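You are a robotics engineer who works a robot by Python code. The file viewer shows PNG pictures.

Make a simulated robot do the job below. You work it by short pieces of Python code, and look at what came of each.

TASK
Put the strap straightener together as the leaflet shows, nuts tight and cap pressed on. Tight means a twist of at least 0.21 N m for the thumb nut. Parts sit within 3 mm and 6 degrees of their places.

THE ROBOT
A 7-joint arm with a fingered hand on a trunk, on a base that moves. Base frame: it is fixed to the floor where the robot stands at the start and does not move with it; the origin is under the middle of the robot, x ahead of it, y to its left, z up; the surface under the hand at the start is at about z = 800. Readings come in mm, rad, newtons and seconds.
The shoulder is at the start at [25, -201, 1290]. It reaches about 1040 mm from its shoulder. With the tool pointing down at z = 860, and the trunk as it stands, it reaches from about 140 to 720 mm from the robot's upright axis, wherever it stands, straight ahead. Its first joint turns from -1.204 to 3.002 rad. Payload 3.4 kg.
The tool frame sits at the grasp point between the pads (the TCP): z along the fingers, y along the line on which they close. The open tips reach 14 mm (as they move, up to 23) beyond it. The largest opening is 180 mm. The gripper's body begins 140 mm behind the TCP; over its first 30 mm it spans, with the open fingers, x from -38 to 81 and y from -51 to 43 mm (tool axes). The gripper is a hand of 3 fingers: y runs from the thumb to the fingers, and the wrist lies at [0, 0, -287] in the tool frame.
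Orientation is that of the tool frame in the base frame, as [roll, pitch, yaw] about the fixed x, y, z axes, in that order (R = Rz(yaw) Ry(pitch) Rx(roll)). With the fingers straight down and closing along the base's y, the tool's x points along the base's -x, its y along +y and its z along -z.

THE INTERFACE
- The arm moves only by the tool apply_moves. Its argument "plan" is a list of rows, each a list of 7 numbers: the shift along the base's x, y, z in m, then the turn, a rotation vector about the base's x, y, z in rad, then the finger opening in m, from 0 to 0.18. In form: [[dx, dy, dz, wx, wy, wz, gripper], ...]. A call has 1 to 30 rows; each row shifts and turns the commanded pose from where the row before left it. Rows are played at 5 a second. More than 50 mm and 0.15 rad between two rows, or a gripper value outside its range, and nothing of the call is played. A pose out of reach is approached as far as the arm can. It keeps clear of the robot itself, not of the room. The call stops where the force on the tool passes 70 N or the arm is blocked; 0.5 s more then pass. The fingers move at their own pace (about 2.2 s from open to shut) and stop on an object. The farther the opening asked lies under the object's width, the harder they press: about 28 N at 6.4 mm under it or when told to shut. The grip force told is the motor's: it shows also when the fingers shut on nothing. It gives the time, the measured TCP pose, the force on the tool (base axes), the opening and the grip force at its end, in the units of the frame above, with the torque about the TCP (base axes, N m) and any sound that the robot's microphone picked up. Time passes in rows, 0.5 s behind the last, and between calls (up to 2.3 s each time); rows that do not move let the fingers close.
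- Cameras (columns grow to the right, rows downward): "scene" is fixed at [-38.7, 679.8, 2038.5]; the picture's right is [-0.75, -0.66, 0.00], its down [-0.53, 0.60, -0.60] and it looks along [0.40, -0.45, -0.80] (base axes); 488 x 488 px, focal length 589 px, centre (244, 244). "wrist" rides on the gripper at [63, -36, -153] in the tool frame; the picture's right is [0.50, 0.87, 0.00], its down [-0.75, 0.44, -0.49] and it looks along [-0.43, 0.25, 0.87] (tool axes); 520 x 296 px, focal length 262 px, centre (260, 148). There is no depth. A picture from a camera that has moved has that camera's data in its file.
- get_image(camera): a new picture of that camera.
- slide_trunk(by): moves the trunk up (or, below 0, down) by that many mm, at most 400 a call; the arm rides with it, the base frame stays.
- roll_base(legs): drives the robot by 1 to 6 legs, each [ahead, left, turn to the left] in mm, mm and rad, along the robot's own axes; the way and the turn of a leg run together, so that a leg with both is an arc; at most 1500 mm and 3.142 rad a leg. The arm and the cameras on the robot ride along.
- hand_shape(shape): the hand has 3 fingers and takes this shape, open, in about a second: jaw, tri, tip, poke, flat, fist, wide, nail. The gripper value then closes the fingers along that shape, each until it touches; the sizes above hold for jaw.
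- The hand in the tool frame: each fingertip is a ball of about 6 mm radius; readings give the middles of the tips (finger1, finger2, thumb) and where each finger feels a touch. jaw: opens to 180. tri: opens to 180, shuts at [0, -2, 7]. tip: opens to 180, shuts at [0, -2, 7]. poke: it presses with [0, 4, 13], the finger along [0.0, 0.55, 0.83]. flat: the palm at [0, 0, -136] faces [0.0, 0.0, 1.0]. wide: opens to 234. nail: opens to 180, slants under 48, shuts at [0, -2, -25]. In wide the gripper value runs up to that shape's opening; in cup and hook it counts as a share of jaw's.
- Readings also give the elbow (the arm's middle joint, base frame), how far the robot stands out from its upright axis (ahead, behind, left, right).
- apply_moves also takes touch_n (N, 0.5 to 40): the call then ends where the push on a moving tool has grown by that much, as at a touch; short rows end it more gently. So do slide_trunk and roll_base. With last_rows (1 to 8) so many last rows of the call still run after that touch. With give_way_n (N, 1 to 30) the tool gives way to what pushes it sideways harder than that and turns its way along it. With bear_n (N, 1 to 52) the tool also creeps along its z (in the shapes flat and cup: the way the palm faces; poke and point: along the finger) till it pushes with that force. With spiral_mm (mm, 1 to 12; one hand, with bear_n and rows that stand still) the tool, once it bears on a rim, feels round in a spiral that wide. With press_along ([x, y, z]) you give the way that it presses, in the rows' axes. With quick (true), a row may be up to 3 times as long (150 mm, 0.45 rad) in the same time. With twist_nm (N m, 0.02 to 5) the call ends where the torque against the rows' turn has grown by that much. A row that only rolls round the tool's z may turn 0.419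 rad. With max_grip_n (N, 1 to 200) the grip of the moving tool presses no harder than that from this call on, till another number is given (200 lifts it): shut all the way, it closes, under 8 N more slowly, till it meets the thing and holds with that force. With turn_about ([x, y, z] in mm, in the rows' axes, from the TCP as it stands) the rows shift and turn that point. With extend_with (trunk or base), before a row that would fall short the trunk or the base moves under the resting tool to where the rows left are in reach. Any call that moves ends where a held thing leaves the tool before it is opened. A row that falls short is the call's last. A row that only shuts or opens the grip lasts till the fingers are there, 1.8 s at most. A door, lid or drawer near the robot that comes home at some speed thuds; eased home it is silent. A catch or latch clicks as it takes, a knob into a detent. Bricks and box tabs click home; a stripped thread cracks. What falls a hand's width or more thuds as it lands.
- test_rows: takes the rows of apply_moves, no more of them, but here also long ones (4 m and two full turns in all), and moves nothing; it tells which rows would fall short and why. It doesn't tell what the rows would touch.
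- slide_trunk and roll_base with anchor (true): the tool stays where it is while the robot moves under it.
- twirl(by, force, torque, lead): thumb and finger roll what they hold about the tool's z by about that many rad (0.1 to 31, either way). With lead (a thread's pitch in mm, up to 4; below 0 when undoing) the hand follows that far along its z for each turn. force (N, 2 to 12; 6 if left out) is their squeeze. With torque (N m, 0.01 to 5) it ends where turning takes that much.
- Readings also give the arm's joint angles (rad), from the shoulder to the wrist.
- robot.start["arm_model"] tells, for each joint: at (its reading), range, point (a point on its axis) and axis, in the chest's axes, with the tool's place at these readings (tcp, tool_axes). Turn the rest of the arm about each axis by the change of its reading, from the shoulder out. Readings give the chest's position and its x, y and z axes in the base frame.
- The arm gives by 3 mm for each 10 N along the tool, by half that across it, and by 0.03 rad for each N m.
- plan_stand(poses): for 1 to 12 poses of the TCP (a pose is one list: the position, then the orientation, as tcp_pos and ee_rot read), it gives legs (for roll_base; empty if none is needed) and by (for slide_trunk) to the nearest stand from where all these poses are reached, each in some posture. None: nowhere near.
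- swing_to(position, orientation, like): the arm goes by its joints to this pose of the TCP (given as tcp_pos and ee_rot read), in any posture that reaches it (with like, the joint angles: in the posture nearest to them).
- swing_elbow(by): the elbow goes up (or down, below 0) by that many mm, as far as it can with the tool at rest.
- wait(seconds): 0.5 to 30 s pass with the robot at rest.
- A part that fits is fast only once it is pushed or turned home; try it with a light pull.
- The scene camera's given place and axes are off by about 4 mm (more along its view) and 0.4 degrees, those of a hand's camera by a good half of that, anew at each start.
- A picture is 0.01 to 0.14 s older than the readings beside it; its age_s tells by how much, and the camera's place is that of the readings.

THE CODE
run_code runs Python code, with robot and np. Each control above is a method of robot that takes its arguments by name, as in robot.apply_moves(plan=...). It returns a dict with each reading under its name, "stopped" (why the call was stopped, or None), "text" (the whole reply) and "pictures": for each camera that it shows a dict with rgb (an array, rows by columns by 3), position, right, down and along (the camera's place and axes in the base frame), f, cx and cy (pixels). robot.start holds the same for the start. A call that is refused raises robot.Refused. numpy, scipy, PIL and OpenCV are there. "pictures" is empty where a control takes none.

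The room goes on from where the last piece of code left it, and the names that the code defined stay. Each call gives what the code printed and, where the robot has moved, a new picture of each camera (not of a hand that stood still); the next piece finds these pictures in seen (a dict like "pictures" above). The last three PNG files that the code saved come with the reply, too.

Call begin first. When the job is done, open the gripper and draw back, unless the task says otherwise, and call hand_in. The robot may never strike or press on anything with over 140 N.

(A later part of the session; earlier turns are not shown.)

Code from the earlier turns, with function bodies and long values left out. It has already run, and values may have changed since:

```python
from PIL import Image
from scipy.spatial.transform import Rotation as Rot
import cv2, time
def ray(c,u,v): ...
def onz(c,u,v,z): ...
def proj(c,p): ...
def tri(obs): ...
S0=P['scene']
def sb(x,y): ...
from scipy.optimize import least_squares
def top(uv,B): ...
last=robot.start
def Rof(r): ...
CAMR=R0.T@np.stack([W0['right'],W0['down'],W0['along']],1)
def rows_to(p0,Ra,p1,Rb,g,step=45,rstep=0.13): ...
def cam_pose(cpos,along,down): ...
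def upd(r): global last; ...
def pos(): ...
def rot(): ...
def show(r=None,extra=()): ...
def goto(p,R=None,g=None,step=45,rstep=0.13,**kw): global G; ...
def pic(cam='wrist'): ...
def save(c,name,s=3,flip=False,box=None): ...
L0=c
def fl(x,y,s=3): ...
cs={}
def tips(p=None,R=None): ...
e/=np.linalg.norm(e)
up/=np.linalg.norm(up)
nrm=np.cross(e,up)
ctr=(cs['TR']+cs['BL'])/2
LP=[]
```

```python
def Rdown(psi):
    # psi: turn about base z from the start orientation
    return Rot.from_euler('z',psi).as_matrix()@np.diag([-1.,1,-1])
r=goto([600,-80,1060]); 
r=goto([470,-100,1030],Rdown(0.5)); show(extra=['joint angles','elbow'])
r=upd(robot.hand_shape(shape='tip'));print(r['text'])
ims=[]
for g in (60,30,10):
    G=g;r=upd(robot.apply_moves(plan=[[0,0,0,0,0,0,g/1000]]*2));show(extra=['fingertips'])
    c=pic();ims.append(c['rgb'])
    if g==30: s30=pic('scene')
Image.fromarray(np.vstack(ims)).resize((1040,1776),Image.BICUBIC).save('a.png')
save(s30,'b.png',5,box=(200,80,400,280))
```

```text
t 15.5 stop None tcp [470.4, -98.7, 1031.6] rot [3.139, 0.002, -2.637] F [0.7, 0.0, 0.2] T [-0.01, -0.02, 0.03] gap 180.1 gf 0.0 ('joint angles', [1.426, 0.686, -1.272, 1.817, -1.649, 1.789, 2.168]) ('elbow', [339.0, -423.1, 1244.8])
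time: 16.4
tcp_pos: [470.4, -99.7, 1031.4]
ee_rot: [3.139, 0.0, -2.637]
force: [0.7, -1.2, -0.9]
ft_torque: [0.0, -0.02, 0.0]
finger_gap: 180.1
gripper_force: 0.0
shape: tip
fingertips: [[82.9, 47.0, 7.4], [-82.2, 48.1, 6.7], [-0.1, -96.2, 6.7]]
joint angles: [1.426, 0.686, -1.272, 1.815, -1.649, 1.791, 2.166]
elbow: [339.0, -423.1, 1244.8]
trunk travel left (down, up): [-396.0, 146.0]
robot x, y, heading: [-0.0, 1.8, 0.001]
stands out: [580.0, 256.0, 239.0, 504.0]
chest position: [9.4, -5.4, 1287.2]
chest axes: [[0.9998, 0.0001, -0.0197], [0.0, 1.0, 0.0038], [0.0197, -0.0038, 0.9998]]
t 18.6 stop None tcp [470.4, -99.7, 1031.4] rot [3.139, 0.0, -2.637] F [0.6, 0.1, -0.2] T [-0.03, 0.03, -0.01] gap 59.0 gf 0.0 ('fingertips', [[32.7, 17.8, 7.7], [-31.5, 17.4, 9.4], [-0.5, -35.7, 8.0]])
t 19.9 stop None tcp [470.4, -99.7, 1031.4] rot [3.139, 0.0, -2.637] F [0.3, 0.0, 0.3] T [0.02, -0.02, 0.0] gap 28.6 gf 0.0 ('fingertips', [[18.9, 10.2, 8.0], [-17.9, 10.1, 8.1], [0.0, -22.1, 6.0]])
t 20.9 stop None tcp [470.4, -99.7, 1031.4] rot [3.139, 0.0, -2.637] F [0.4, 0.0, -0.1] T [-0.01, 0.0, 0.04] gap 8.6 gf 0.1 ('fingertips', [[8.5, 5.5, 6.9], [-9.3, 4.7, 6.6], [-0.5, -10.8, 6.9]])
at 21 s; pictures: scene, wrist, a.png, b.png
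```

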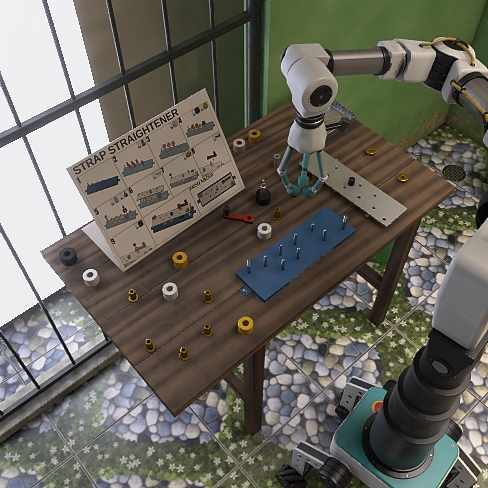

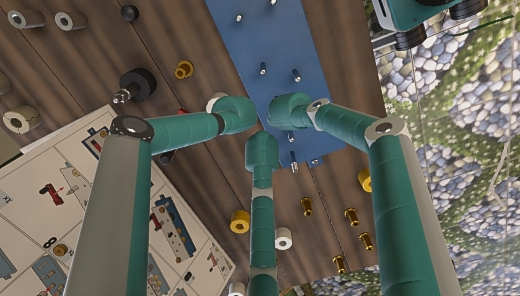

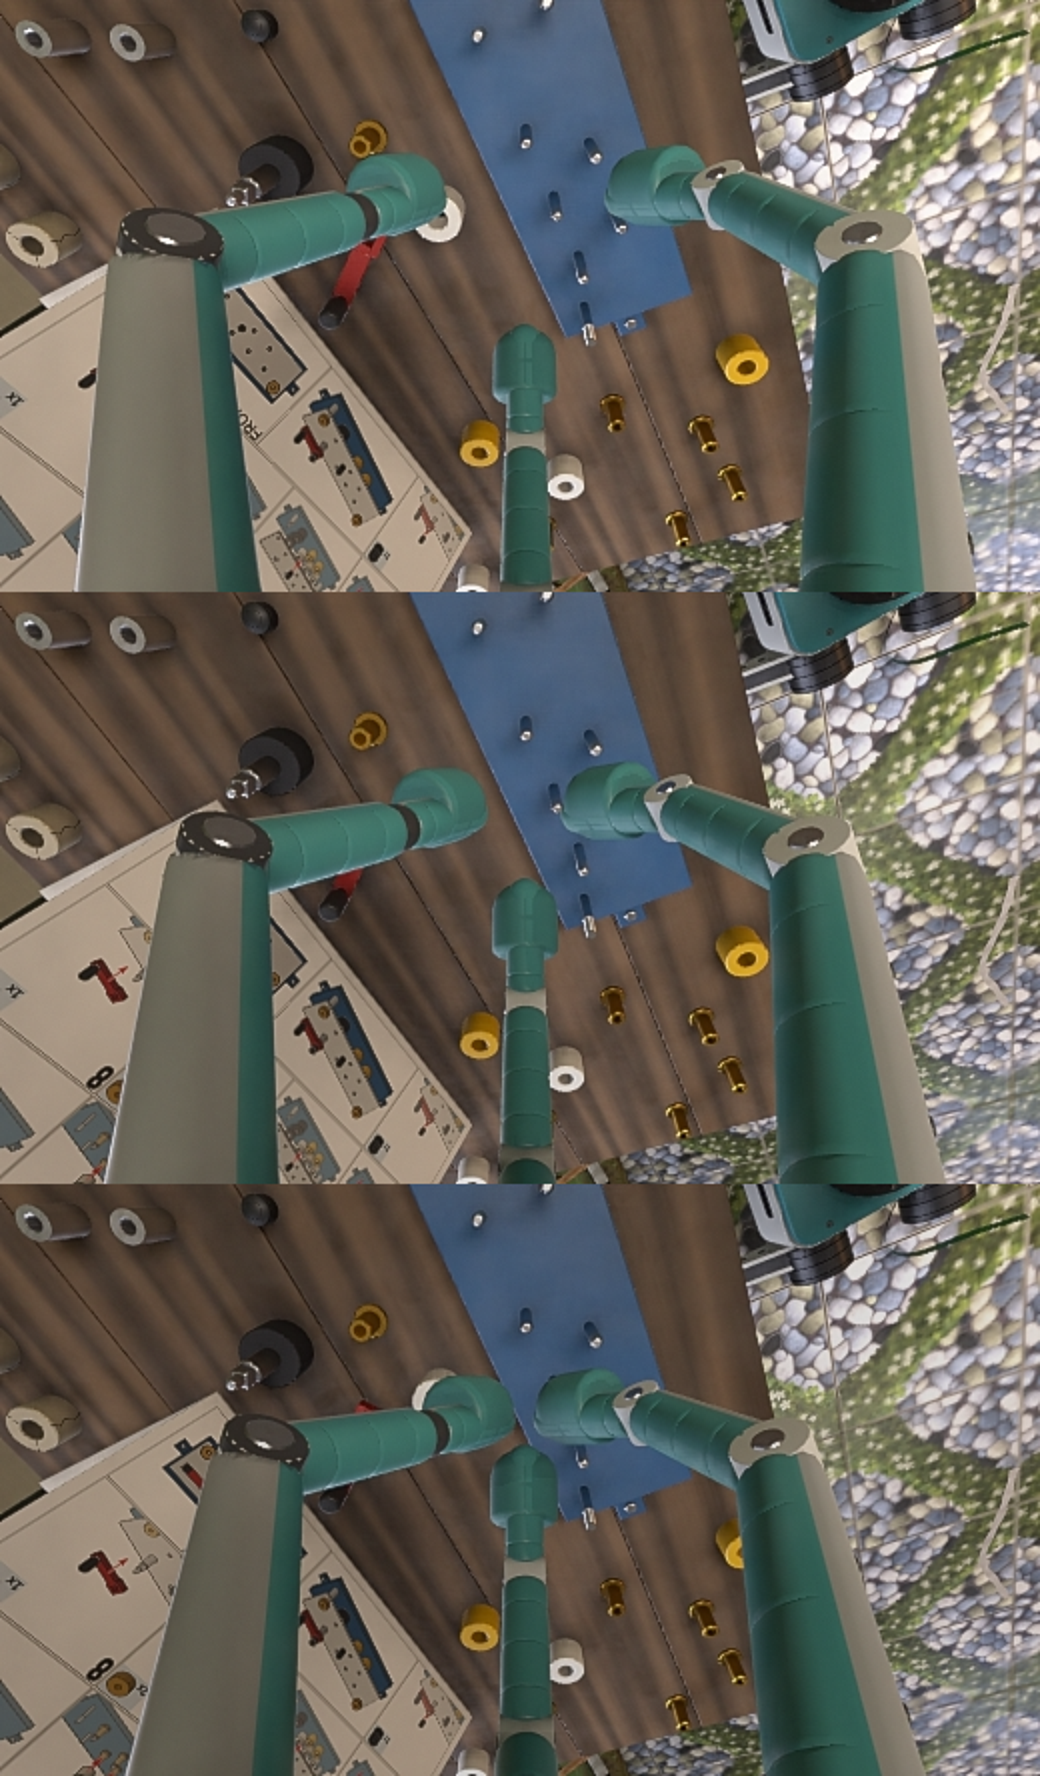

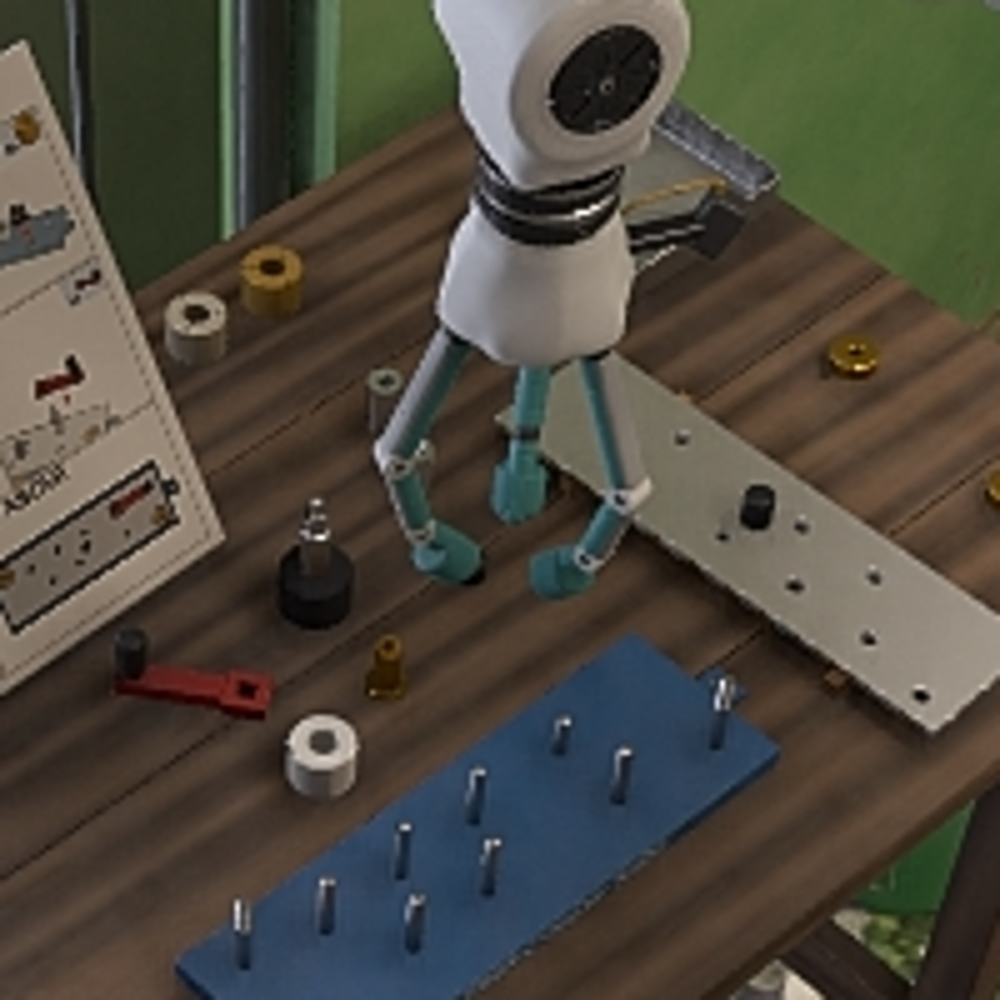

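```python
VIEWS=[]
def snap(tag=''):
    r=robot.get_image(camera='wrist'); c=dict(r['pictures']['wrist'])
    rr=r if 'tcp_pos' in r else last
    c['tcp']=np.array(rr['tcp_pos'],float);c['R']=Rof(rr);c['tag']=tag;c['gap']=rr['finger_gap'];c['base']=rr['robot x, y, heading']
    VIEWS.append(c);return c
r=robot.get_image(camera='wrist');print(r.keys(),r['text'])
goto(pos(),g=180);upd(robot.apply_moves(plan=[[0,0,0,0,0,0,.18]]*2))
for psi,p in [(0.5,(460,-100,980)),(1.3,(460,-60,960)),(2.1,(460,-100,1000)),(2.9,(460,-130,950)),(3.7,(460,-100,980)),(4.5,(460,-100,950)),(5.3,(460,-100,1000))]:
    r=goto(p,Rdown(psi)); upd(robot.wait(seconds=0.5)); c=snap('cal')
    Rc=np.stack([c['right'],c['down'],c['along']],1)
    print(psi,pos()-p,last['joint angles'],c['R'].T@(c['position']-c['tcp']),Rot.from_matrix(CAMR.T@c['R'].T@Rc).as_rotvec()*1000)
def sheet(cs,name,cols=2,s=1.5):
    n=len(cs);rows=(n+cols-1)//cols
    im=Image.new('RGB',(520*cols,296*rows))
    for i,c in enumerate(cs): im.paste(Image.fromarray(c['rgb']),(520*(i%cols),296*(i//cols)))
    im.resize((int(im.width*s),int(im.height*s)),Image.BICUBIC).save(name)
sheet(VIEWS[-7:],'a.png')
```

```text
dict_keys(['stopped', 'text', 'taken', 'pictures']) taken
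0.5 [-0.3  1.1 -0.2] [1.346, 0.705, -1.309, 1.854, -1.723, 1.719, 2.187] [  64.65  -37.83 -152.39] [ 1.66 -0.86  1.92]
1.3 [-1.5 -0.5  0.7] [1.351, 0.609, -1.368, 1.812, -1.747, 1.682, 1.445] [  62.94  -36.24 -151.16] [ 1.82  0.23 -0.21]
2.1 [-0.2  1.4 -1.2] [1.422, 0.716, -1.365, 1.85, -1.665, 1.691, 0.583] [  63.99  -36.6  -152.45] [-1.64 -0.78  0.46]
2.9 [ 0.2 -0.8 -0.7] [1.367, 0.792, -1.419, 1.862, -1.726, 1.606, -0.272] [  63.96  -35.72 -152.38] [ 0.02 -2.01  1.31]
3.7 [ 0.5 -1.1  1.2] [1.45, 0.721, -1.442, 1.854, -1.669, 1.634, -1.005] [  63.7   -36.56 -152.58] [ 2.01  1.22 -0.43]
4.5 [-0.6  0.9  0.3] [1.421, 0.714, -1.485, 1.841, -1.702, 1.585, -1.81] [  62.76  -36.22 -151.44] [-0.6  -0.79 -0.62]
5.3 [-0.7  0.4 -2. ] [1.499, 0.719, -1.47, 1.847, -1.625, 1.628, -2.606] [  62.51  -35.73 -152.96] [-0.42  2.06  1.7 ]
at 39 s; pictures: scene, wrist, a.png
```

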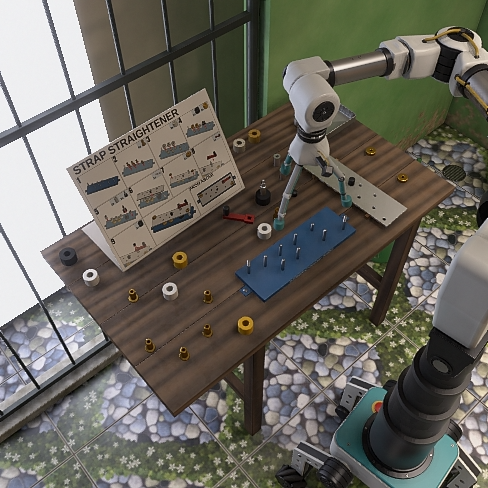

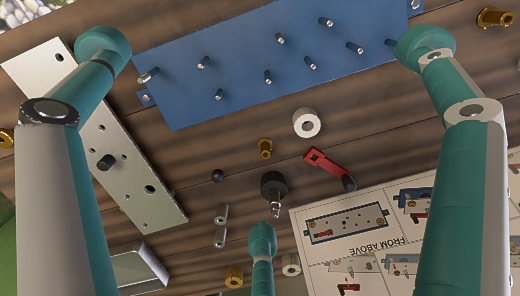

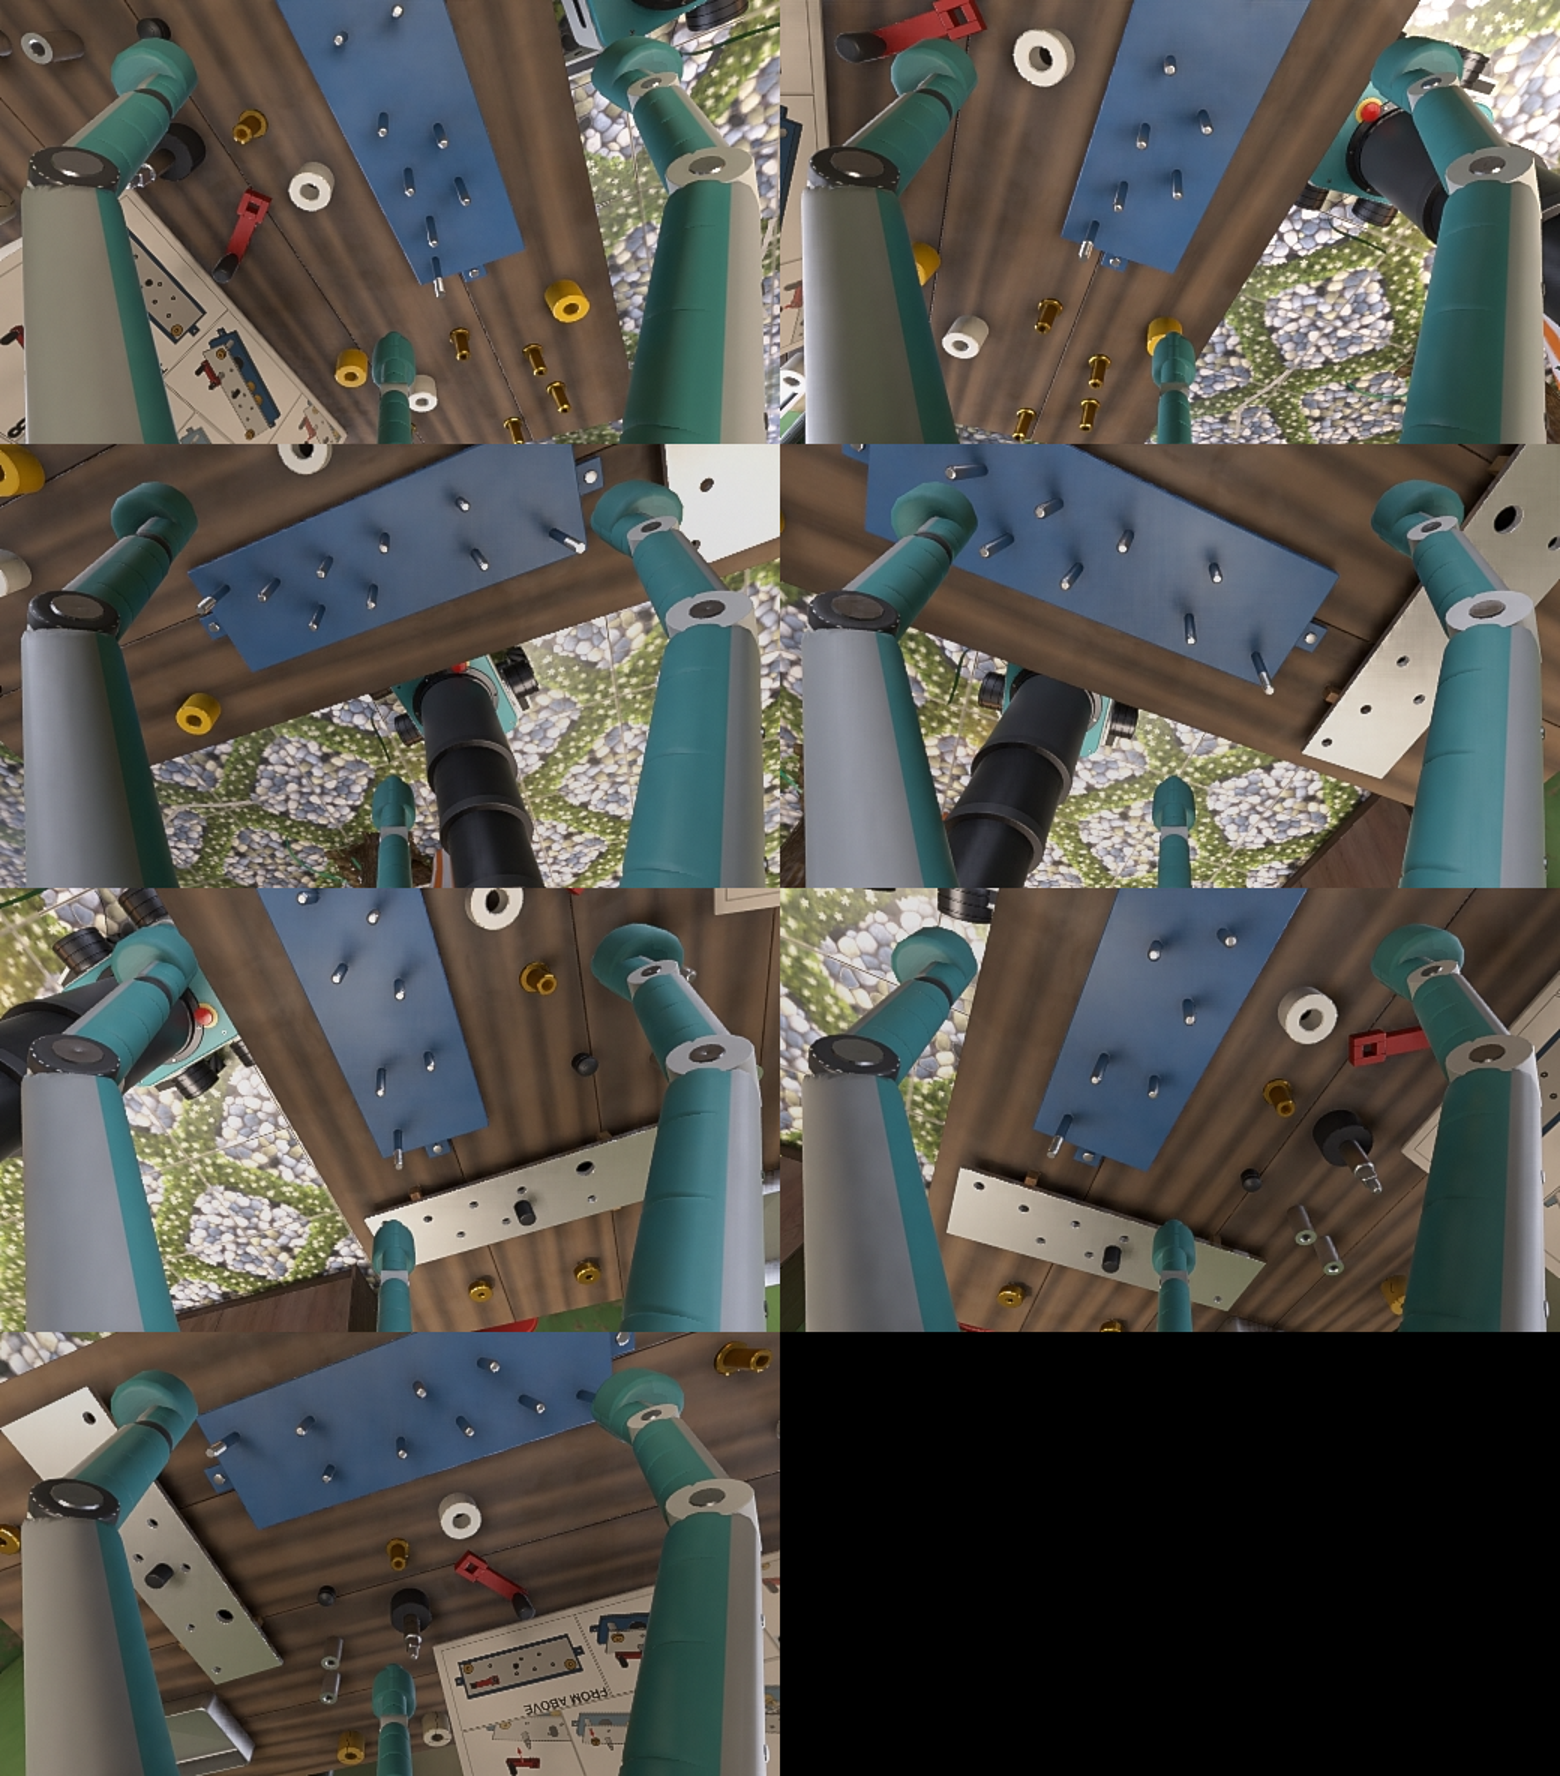

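```python
ZT=816
parts0=dict(
 bA=((309,632),27),bB=((532,635),27),bC=((531,737),27),bD=((356,781),27),bE=((459,806),27),bF=((742,386),27),
 wA=((182,581),24),wB=((420,622),24),wC=((704,443),24),yA=((449,528),24),yB=((647,727),24),kA=((111,520),24),
 spA=((741,228),32),spB=((759,268),32),drv=((699,305),70),cap=((792,334),12),crH=((659,412),8),crK=((588,386),30),
 nA=((1022,211),10),nB=((1118,291),10),knob=((965,297),36),oldY=((673,160),24),oldW=((627,187),24))
PP={}
for k,(uv,h) in parts0.items():
    PP[k]=onz(S0,*sb(*uv),ZT+h);print(k,PP[k])
def pose6(p,R): return list(map(float,p))+list(Rot.from_matrix(R).as_euler('xyz'))
for k in ['kA','wA','bA','bD','bE','wB','yA','nA','spA']:
    r=robot.plan_stand(poses=[pose6(PP[k],Rdown(1.0))]);print(k,r['text'])
r=robot.plan_stand(poses=[pose6(PP[k],Rdown(1.0)) for k in ['kA','wA','bA','bD','bE','wB','yA']]+[pose6((430,-180,850),Rdown(1))]);print(r['text'])
```

```text
bA [661.29 282.14 843.  ]
bB [525.16 167.11 843.  ]
bC [462.51 234.82 843.  ]
bD [536.1 348.9 843. ]
bE [462.97 312.69 843.  ]
bF [ 563.44 -145.    843.  ]
wA [777.84 315.96 840.  ]
wB [602.87 216.03 840.  ]
wC [548.86 -75.2  840.  ]
yA [651.15 134.54 840.  ]
yB [402.36 168.52 840.  ]
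kA [870.51 314.97 840.  ]
spA [ 685.87 -293.46  848.  ]
spB [ 640.02 -263.74  848.  ]
drv [ 629.96 -163.28  886.  ]
cap [ 575.95 -234.12  828.  ]
crH [609.51 -86.01 824.  ]
crK [664.51 -53.43 846.  ]
nA [ 507.62 -509.68  826.  ]
nB [ 379.95 -479.42  826.  ]
knob [ 472.53 -355.97  852.  ]
oldY [ 801.24 -329.3   840.  ]
oldW [ 810.11 -270.64  840.  ]
kA legs: [[300.0, 375.0, 0.0]]
by: 0.0
wA legs: [[225.0, 225.0, 0.0]]
by: -100.0
bA legs: [[225.0, 75.0, 0.0]]
by: 0.0
bD legs: [[150.0, 150.0, 0.0]]
by: 0.0
bE legs: [[75.0, 75.0, 0.0]]
by: 0.0
wB legs: [[75.0, 75.0, 0.0]]
by: -100.0
yA legs: [[150.0, 0.0, 0.0]]
by: 0.0
nA legs: []
by: 0.0
spA legs: [[75.0, -75.0, 0.0]]
by: 0.0
legs: [[300.0, 375.0, 0.0]]
by: 0.0
at 39 s; pictures: scene, wrist
```

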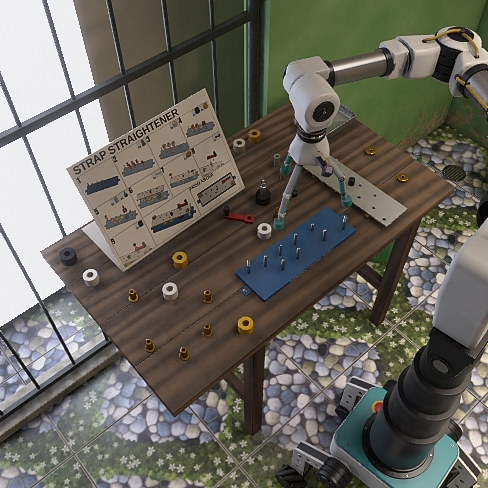

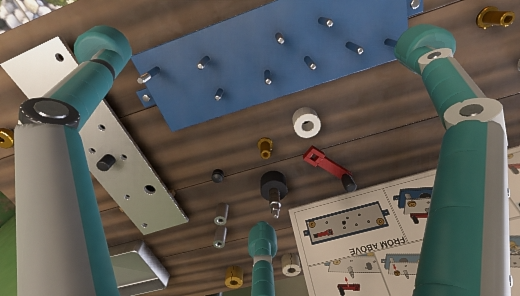

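```python
for n,uv in dict(legL=(252,433),legR=(379,324),wheelFL=(290,478),wheelFR=(352,390)).items(): print(n,onz(S0,*uv,0))
goto((460,-100,1040),Rdown(4.0));goto((460,-100,1040),Rdown(2.7))
def look(target,dist,psi,tilt):
    # tilt: angle of the camera axis from straight down, toward the direction in which it looks (psi as in Rdown)
    a0=Rdown(psi)@CAMR[:,2];h=np.array([a0[0],a0[1],0]);h/=np.linalg.norm(h)
    a=h*np.sin(tilt)+np.array([0,0,-1.])*np.cos(tilt);d=h*np.cos(tilt)+np.array([0,0,1.])*np.sin(tilt)
    return cam_pose(np.array(target)-a*dist,a,d)
plan=[((470,-100,830),330,2.7,0.0),((470,-100,830),330,1.6,0.0),((470,-100,830),330,1.6,0.85),((470,-100,830),330,0.4,0.85),((470,-100,830),330,0.4,0.05),((540,-130,830),330,1.0,0.3)]
for t in plan:
    p,Rt=look(*t);print(p,tips(p,Rt)[:,2],robot.test_rows(plan=rows_to(pos(),rot(),p,Rt,180))['text'][:200])
```

```text
legL [406.73 126.97   0.  ]
legR [ 312.03 -528.51    0.  ]
wheelFL [212.81 158.45   0.  ]
wheelFR [ 234.85 -232.94   -0.  ]
[481.99 -97.42 990.18] [1007.7   936.64 1007.55] every row is in reach
fingertips at the last pose, as now bent (base frame): [[533.0, -175.0, 1008.0], [401.0, -102.0, 936.0], [520.0, -9.0, 1008.0]]
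[ 477.74 -109.51  990.18] [1007.7   936.64 1007.55] every row is in reach
fingertips at the last pose, as now bent (base frame): [[430.0, -190.0, 1008.0], [436.0, -40.0, 936.0], [573.0, -104.0, 1008.0]]
[ 538.74 -208.42  926.58] [904.57 951.65 903.46] every row is in reach
fingertips at the last pose, as now bent (base frame): [[490.0, -288.0, 904.0], [489.0, -128.0, 951.0], [632.0, -201.0, 903.0]]
[ 393.86 -203.35  926.58] [904.57 951.65 903.46] every row is in reach
fingertips at the last pose, as now bent (base frame): [[302.0, -187.0, 905.0], [451.0, -128.0, 951.0], [435.0, -288.0, 904.0]]
[ 459.12 -117.03  989.37] [1004.64  939.92 1004.42] every row is in reach
fingertips at the last pose, as now bent (base frame): [[365.0, -102.0, 1006.0], [509.0, -50.0, 940.0], [498.0, -204.0, 1005.0]]
[ 538.8  -188.96  979.43] [982.96 952.04 982.42] every row is in reach
fingertips at the last pose, as now bent (base frame): [[454.0, -232.0, 983.0], [544.0, -95.0, 951.0], [620.0, -241.0, 982.0]]
at 45 s; pictures: scene, wrist
```

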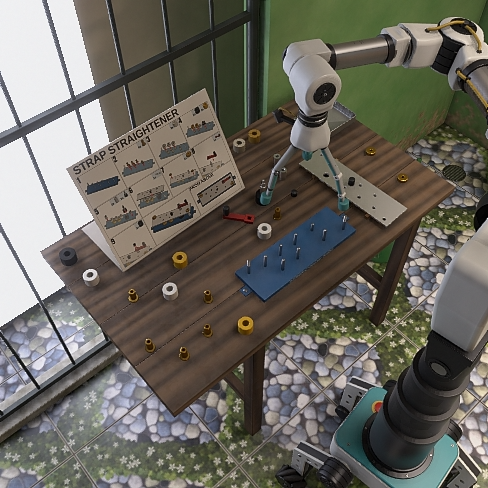

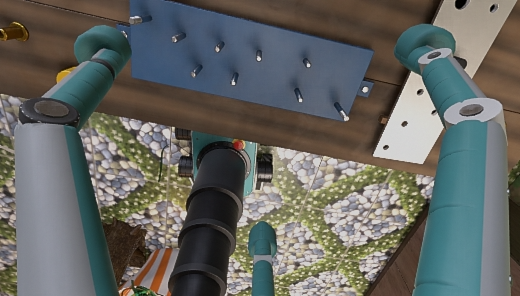

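```python
plan=[((470,-100,830),320,2.7,0.0),((470,-100,830),320,1.6,0.0),((440,-100,870),330,1.6,0.85),((470,-100,870),330,0.4,0.85),((470,-100,830),320,0.4,0.05),((540,-130,830),330,1.0,0.3)]
for t in plan:
    p,Rt=look(*t)
    r=goto(p,Rt); upd(robot.wait(seconds=0.5)); c=snap('cal')
    Rc=np.stack([c['right'],c['down'],c['along']],1)
    print(pos()-p,last['joint angles'],c['R'].T@(c['position']-c['tcp']),Rot.from_matrix(CAMR.T@c['R'].T@Rc).as_rotvec()*1000)
sheet(VIEWS[-6:],'a.png')
print(repr(c['position']),repr(c['right']))
```

```text
[ 1.11  0.32 -0.28] [1.496, 0.812, -1.548, 2.241, -2.157, 1.47, 0.328] [  61.37  -36.91 -153.25] [ 1.23 -0.12  0.82]
[-1.34  0.31 -0.08] [1.707, 0.429, -1.772, 1.892, -1.841, 1.801, 1.408] [  63.11  -36.92 -152.91] [1.15 0.46 0.05]
[-0.74  1.82 -0.28] [1.471, 0.96, -1.571, 1.522, -1.304, 1.475, 0.503] [  64.99  -36.45 -153.63] [-2.74  2.91  1.18]
[-0.46 -1.15 -0.28] [1.473, 1.36, -1.576, 2.241, -1.655, 1.157, 2.051] [  62.44  -38.41 -153.75] [1.25 2.13 2.45]
[ 2.28 -0.96  0.72] [1.63, 0.419, -1.799, 1.466, -1.449, 1.833, 2.211] [  64.76  -35.59 -153.14] [ 1.01 -0.27 -1.58]
[-2.    0.56  1.57] [1.693, 0.668, -1.806, 1.583, -1.621, 1.578, 1.477] [  62.59  -36.52 -150.45] [-0.86  0.13  1.06]
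array([ 534.7, -226.4, 1143.6]) array([-1.  ,  0.05, -0.  ])
at 61 s; pictures: scene, wrist, a.png
```

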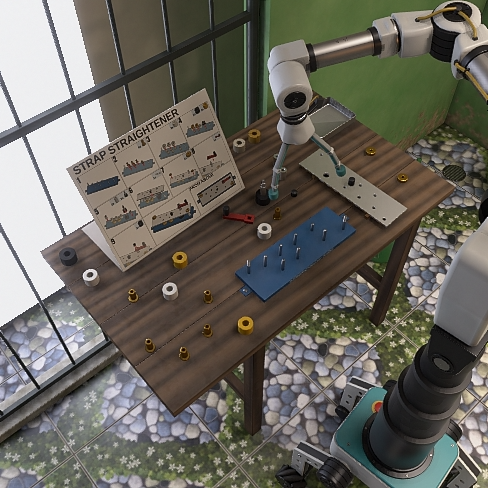

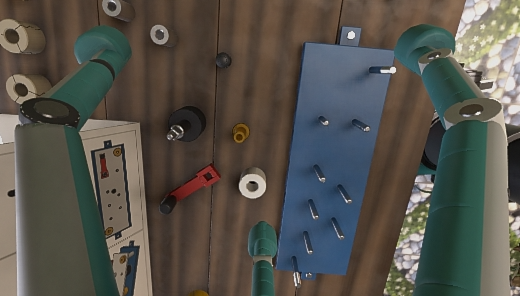

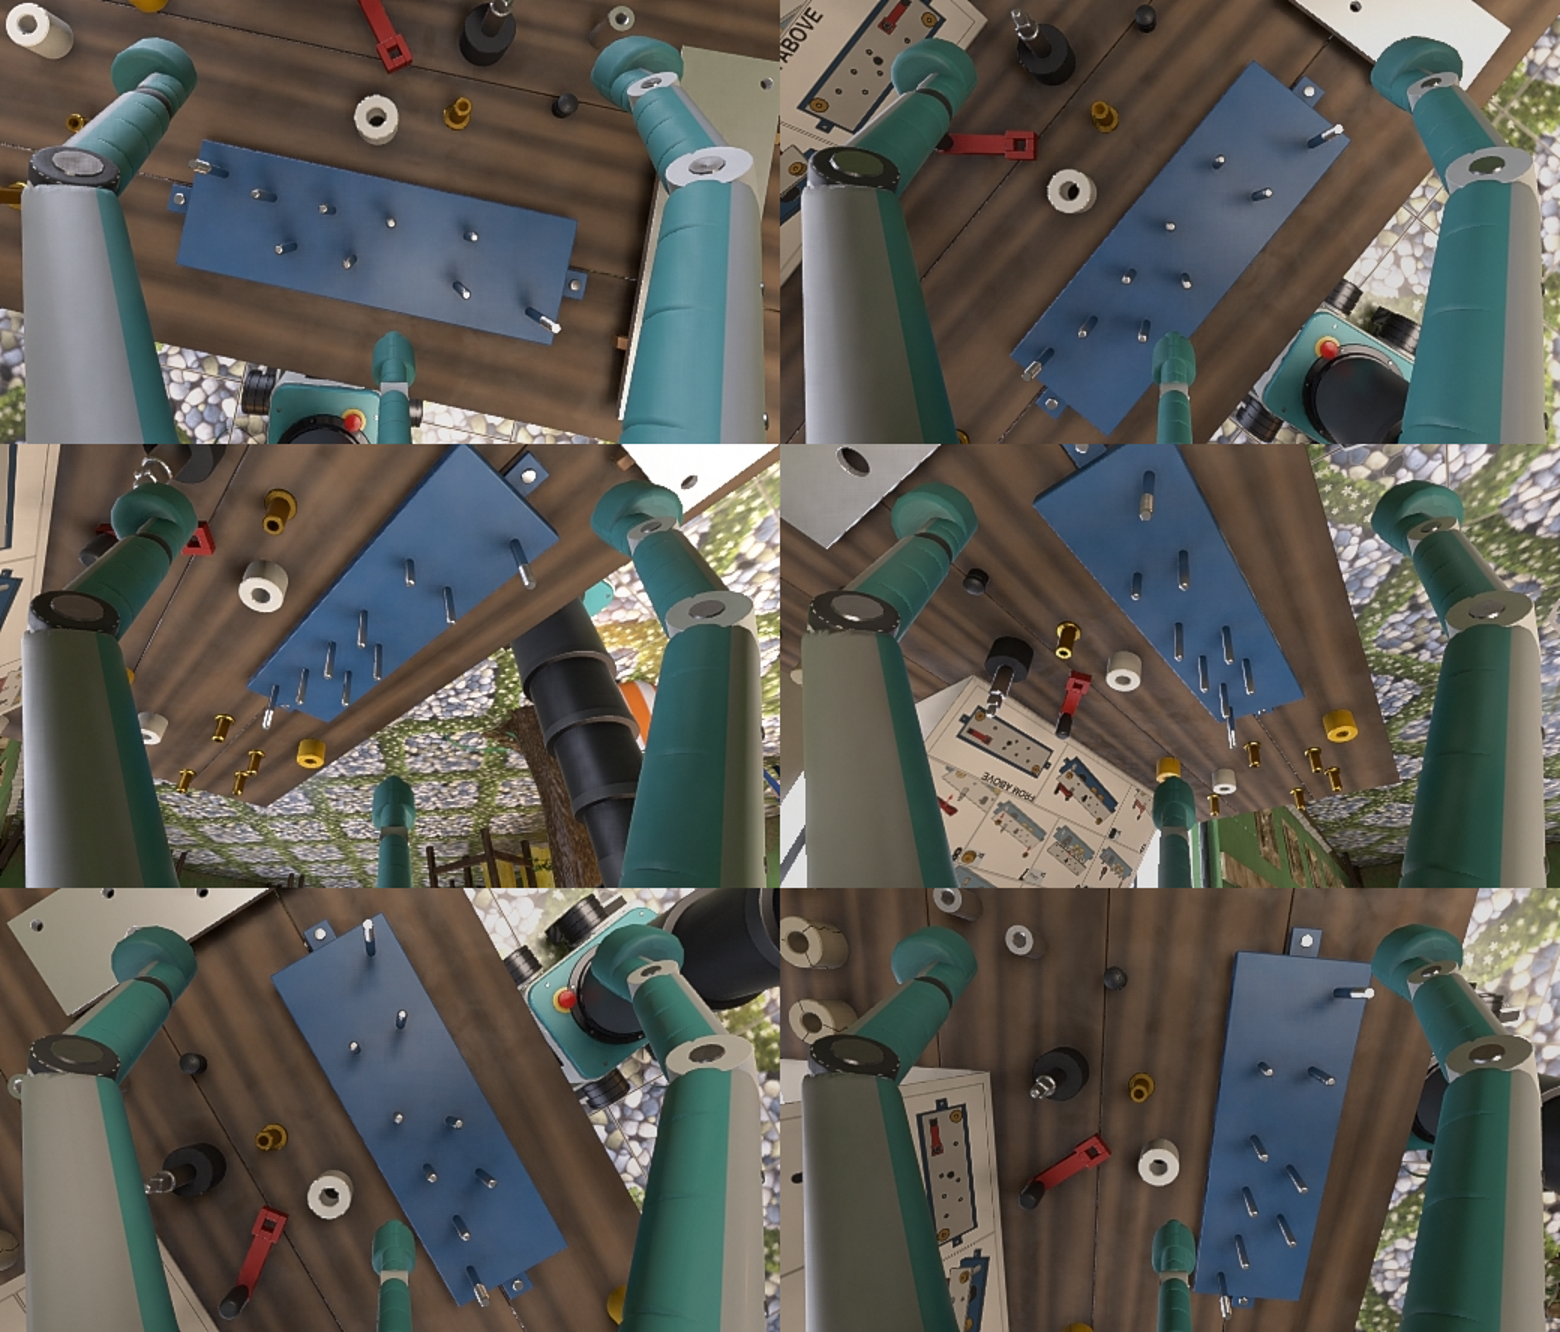

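```python
stack=np.stack([v['rgb'].astype(float) for v in VIEWS])
mask=np.full((296,520),255,np.uint8)
for poly in ([(10,296),(14,95),(70,55),(72,22),(135,20),(138,65),(88,130),(122,296)],[(410,296),(438,125),(390,60),(392,20),(460,20),(462,65),(506,105),(514,296)],[(243,296),(243,217),(282,217),(282,296)]):
    cv2.fillPoly(mask,[np.array(poly)],0)
MASK180=mask
sift=cv2.SIFT_create(contrastThreshold=0.015)
def feats(c):
    g=cv2.cvtColor(c['rgb'],cv2.COLOR_RGB2GRAY)
    k,d=sift.detectAndCompute(g,mask)
    return np.array([p.pt for p in k])-0.25+0.5,d   # to coordinates with pixel corners at integers
FE=[feats(v) for v in VIEWS];print([len(f[0]) for f in FE])
def Rc_of(c):
    M=np.stack([c['right'],c['down'],c['along']],1);U,_,Vt=np.linalg.svd(M);return U@Vt
def epi(o1,R1,uv1,o2,R2,uv2,f=262.4,k1=0,cc=(260,148)):
    def nr(uv):
        x=(uv-cc)/f;x=x*(1+k1*(x**2).sum(1,keepdims=True));return np.c_[x,np.ones(len(x))]
    a=nr(uv1)@R1.T;b=nr(uv2)@R2.T;t=o2-o1;t=t/np.linalg.norm(t)
    n1=np.cross(t,b);n2=np.cross(a,t)
    num=(a*n1).sum(1);g1=(n1@R1)[:,:2];g2=(n2@R2)[:,:2]
    return f*num/np.sqrt((g1**2).sum(1)+(g2**2).sum(1))
bf=cv2.BFMatcher();M=[]
for i in range(len(VIEWS)):
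    for j in range(i+1,len(VIEWS)):
        m=bf.knnMatch(FE[i][1],FE[j][1],k=2)
        m=[a for a,b in m if a.distance<0.75*b.distance]
        if len(m)<4: continue
        u1=FE[i][0][[a.queryIdx for a in m]];u2=FE[j][0][[a.trainIdx for a in m]]
        er=epi(VIEWS[i]['position'],Rc_of(VIEWS[i]),u1,VIEWS[j]['position'],Rc_of(VIEWS[j]),u2)
        ok=np.abs(er)<5
        if ok.sum()>3: M.append((i,j,u1[ok],u2[ok]))
print(len(M),sum(len(m[2]) for m in M))
def poses_he(x,per=None):
    out=[]
    for i,v in enumerate(VIEWS[:13]):
        R=Rc_of(v);o=v['position']+R@x[:3];R=R@Rot.from_rotvec(x[3:6]/1000).as_matrix()
        if per is not None:
            o=o+per[i,:3];R=Rot.from_rotvec(per[i,3:]/1000).as_matrix()@R
        out.append((o,R))
    return out
def res(x):
    ps=poses_he(x)
    return np.concatenate([epi(*ps[i],a,*ps[j],b,f=262.4+x[6],k1=x[7]/100) for i,j,a,b in M])
s=least_squares(res,np.zeros(8),loss='cauchy',f_scale=0.4)
print(s.x,np.median(np.abs(res(np.zeros(8)))),np.median(np.abs(res(s.x))))
def res2(x):
    per=x[8:].reshape(-1,6);ps=poses_he(x,per)
    return np.concatenate([epi(*ps[i],a,*ps[j],b,f=262.4+x[6],k1=x[7]/100) for i,j,a,b in M]+[(per/[.7,.7,.7,1.5,1.5,1.5]).ravel()*0.25])
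s2=least_squares(res2,np.r_[s.x,np.zeros(78)],loss='cauchy',f_scale=0.4)
print(s2.x[:8],np.median(np.abs(res2(s2.x)[:-78])));print(s2.x[8:].reshape(-1,6))
```

```text
[626, 943, 1102, 784, 930, 522, 444, 428, 528, 842, 906, 469, 509]
67 2059
[-0.96  0.49 -1.66  2.52 -3.78  1.77 -0.7  -0.15] 0.660149662995711 0.3871133720211524
[-1.04  0.58 -2.73  3.26 -3.67  1.15  0.72 -0.25] 0.1273958120845725
[[ 0.1   0.41 -0.04  0.98  0.65  2.01]
 [ 0.33 -0.46  1.16  0.14  0.41  0.86]
 [-0.26 -0.45  0.12 -1.8  -1.5  -1.03]
 [-0.22  0.53  1.68 -0.3  -1.51  0.47]
 [-0.74 -0.12 -0.49 -1.53  0.33 -0.51]
 [ 0.06  1.03 -0.33 -0.12 -0.52 -1.03]
 [ 0.58  0.69  0.25 -0.68  2.76 -1.52]
 [-0.27 -0.6   0.18  0.94  0.51  1.35]
 [-0.51 -0.12 -0.19  0.42  0.07  0.22]
 [ 0.11  0.6  -1.08  0.94 -0.5  -1.09]
 [ 0.   -0.06 -0.12 -0.94 -0.44  1.01]
 [ 0.09 -0.47 -0.79  0.54  0.38 -0.94]
 [ 0.73 -0.43  1.57  0.21  0.25  0.21]]
at 61 s; pictures: none, as the robot has not moved
```

```python
from scipy.sparse import lil_matrix
# nominal camera in tool frame, from all readings
cp=np.array([v['R'].T@(v['position']-v['tcp']) for v in VIEWS]);CAMP=cp.mean(0)
CAMR=Rot.from_matrix([v['R'].T@Rc_of(v) for v in VIEWS]).mean().as_matrix()
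print(CAMP,cp.std(0));print(np.round(CAMR,4).tolist())
def fused(v):
    R2=Rc_of(v)@CAMR.T
    R=Rot.from_matrix([v['R'],R2]).mean().as_matrix()
    return (v['tcp']+v['position']-R@CAMP)/2,R
def poses3(x):
    per=x[8:].reshape(-1,6);out=[]
    for i,v in enumerate(VIEWS[:13]):
        p,R=FU[i];p=p+per[i,:3];R=Rot.from_rotvec(per[i,3:]/1000).as_matrix()@R
        out.append((p+R@(CAMP+x[:3]),R@CAMR@Rot.from_rotvec(x[3:6]/1000).as_matrix()))
    return out
FU=[fused(v) for v in VIEWS]
def res3(x):
    ps=poses3(x);per=x[8:].reshape(-1,6)
    er=np.concatenate([epi(*ps[i],a,*ps[j],b,f=262.4+x[6],k1=x[7]/100) for i,j,a,b in M])/0.25
    er=np.sign(er)*np.sqrt(4*np.log1p(er**2/4))
    return np.r_[er,(per/[.45,.45,.45,.9,.9,.9]).ravel(),x[:3]/2,x[3:6]/4,x[6]/0.01,x[7]/0.001]
s3=least_squares(res3,np.r_[np.zeros(3),s2.x[3:6],0,0,s2.x[8:]])
cov=np.linalg.inv(s3.jac.T@s3.jac)
print(s3.x[:8],np.sqrt(np.diag(cov))[:8]);print(s3.x[8:].reshape(-1,6).std(0))
def mkcam(c,o,R):
    d=dict(c);d['position']=o;d['right'],d['down'],d['along']=R.T;return d
CV=[mkcam(v,*p) for v,p in zip(VIEWS,poses3(s3.x))]
man={7:dict(S1=(197,165),W1=(257,193),W2=(323,208),W3=(391,223),Y1=(280,249),Y2=(348,263),D=(474,237),K=(467,295),S2=(555,328)),
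 8:dict(S1=(1028,374),W1=(1083,333),W2=(1127,280),W3=(1171,226),Y1=(1143,337),Y2=(1187,284),D=(1221,160),K=(1268,191),S2=(1338,130)),
 9:dict(S1=(267,722),W1=(301,700),W2=(329,674),W3=(362,643),Y1=(346,702),Y2=(379,677),D=(410,580),K=(451,619),S2=(531,584)),
 11:dict(S1=(484,1302),W1=(464,1236),W2=(431,1177),W3=(398,1119),Y1=(491,1183),Y2=(457,1124),D=(354,1048),K=(401,1018),S2=(369,926)),
 12:dict(S1=(1227,1313),W1=(1244,1265),W2=(1252,1213),W3=(1264,1157),Y1=(1292,1240),Y2=(1304,1189),D=(1268,1072),K=(1330,1080),S2=(1369,993))}
PIN={}
for n in man[7]:
    obs=[(CV[i],man[i][n][0]/1.5-520*((i-7)%2),man[i][n][1]/1.5-296*((i-7)//2)) for i in man]
    PIN[n],er=tri(obs);print(n,PIN[n],np.round(er,1))
```

```text
[  63.37  -36.59 -152.5 ] [1.03 0.78 0.93]
[[0.5003, -0.7537, -0.4262], [0.8659, 0.4355, 0.2463], [-0.0001, -0.4922, 0.8705]]
[-0.08 -0.98 -2.13  3.02 -4.46  2.44 -0.   -0.  ] [0.27 0.22 0.72 0.36 0.47 0.86 0.01 0.  ]
[0.45 0.32 0.52 0.6  0.57 0.65]
S1 [501.91  51.2  861.81] [1.1 0.4 0.5 1.7 0.7]
W1 [484.38   6.74 854.3 ] [0.4 0.4 0.9 0.6 0.4]
W2 [477.2  -44.33 853.75] [0.7 0.4 0.7 0.7 0.8]
W3 [469.88 -95.93 854.63] [0.3 0.4 0.4 0.7 0.6]
Y1 [443.6  -13.82 853.  ] [0.5 0.2 0.4 0.6 1.3]
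Y2 [436.8  -65.93 855.59] [0.7 0.2 0.9 0.8 0.5]
D [ 463.89 -161.4   838.57] [0.5 0.5 0.1 1.  0.1]
K [ 421.4  -156.2   853.97] [1.1 0.9 0.6 2.1 0.9]
S2 [ 403.4  -218.65  866.74] [0.3 0.1 0.2 0.7 0.4]
at 61 s; pictures: none, as the robot has not moved
```

```python
HEP=CAMP+s3.x[:3];HER=CAMR@Rot.from_rotvec(s3.x[3:6]/1000).as_matrix()
def camfrom(c,p,R): return mkcam(c,p+R@HEP,R@HER)
class St: pass
st=St();st.p=pos();st.R=rot();st.meas=[]
def reading(r):
    p=np.array(r['tcp_pos'],float);R=Rof(r)
    w=r.get('pictures',{}).get('wrist') if r.get('pictures') else None
    if w is None: w=robot.get_image(camera='wrist')['pictures']['wrist']
    return fused(dict(w,tcp=p,R=R))
def track(r,rows=None,reset=False):
    upd(r);p,R=reading(r);st.rp,st.rR=p,R
    if rows is not None:
        for w in rows:
            st.p=st.p+np.array(w[:3])*1000;st.R=Rot.from_rotvec(w[3:6]).as_matrix()@st.R
    if reset or r['stopped']:
        st.p,st.R=p.copy(),R.copy();st.meas=[]
    st.meas.append(np.r_[p-st.p,Rot.from_matrix(R@st.R.T).as_rotvec()*1000])
    return r
def play(rows,**kw):
    rows=[list(map(float,w)) for w in rows]
    return track(robot.apply_moves(plan=rows,**kw),rows)
def goto(p,R=None,g=None,step=45,rstep=0.13,settle=1,**kw):
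    global G
    if g is not None: G=g
    R=st.R if R is None else R
    rows=rows_to(st.p,st.R,p,R,G,step,rstep)+[[0,0,0,0,0,0,G/1000]]*settle
    for i in range(0,len(rows),30):
        r=play(rows[i:i+30],**kw)
        if r['stopped']: print('STOPPED',r['stopped']);break
    return r
def snap(tag=''):
    c=dict(robot.get_image(camera='wrist')['pictures']['wrist'])
    c['tcp']=pos();c['R']=rot();p,R=fused(c);c['raw']=dict(c)
    d=camfrom(c,p,R);d.update(tp=p,tR=R,cp=st.p.copy(),cR=st.R.copy(),tag=tag,gap=last['finger_gap'],tips=np.array(last['fingertips']))
    SN.append(d);return d
SN=[]
for p,psi in [((480,-60,960),1.0),((490,-90,905),1.0),((500,-120,905),0.5),((470,-150,905),0.9),((470,-30,905),0.9),((470,-30,905),2.0),((470,-90,905),2.7),((450,-150,905),2.7)]:
    goto(p,Rdown(psi));print(st.meas[-1]);snap('close')
sheet(SN[-8:],'a.png')
```

```text
[ 1.34  0.22 -1.82  4.94  3.26 -1.9 ]
[-0.26 -0.07 -2.07  5.08  4.25 -1.2 ]
[ 1.34  0.09 -1.34  6.72  2.83 -3.79]
[ 1.83 -0.95 -1.82 10.19 -1.35 -3.01]
[ 0.64 -0.2  -1.69  7.55  3.9  -3.53]
[ 0.99  0.68 -1.43  6.62  4.19  0.75]
[ 0.96 -0.07 -1.38  2.4   4.79 -3.91]
[ 1.14 -2.   -2.1   2.71  4.31 -5.27]
at 73 s; pictures: scene, wrist, a.png
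```

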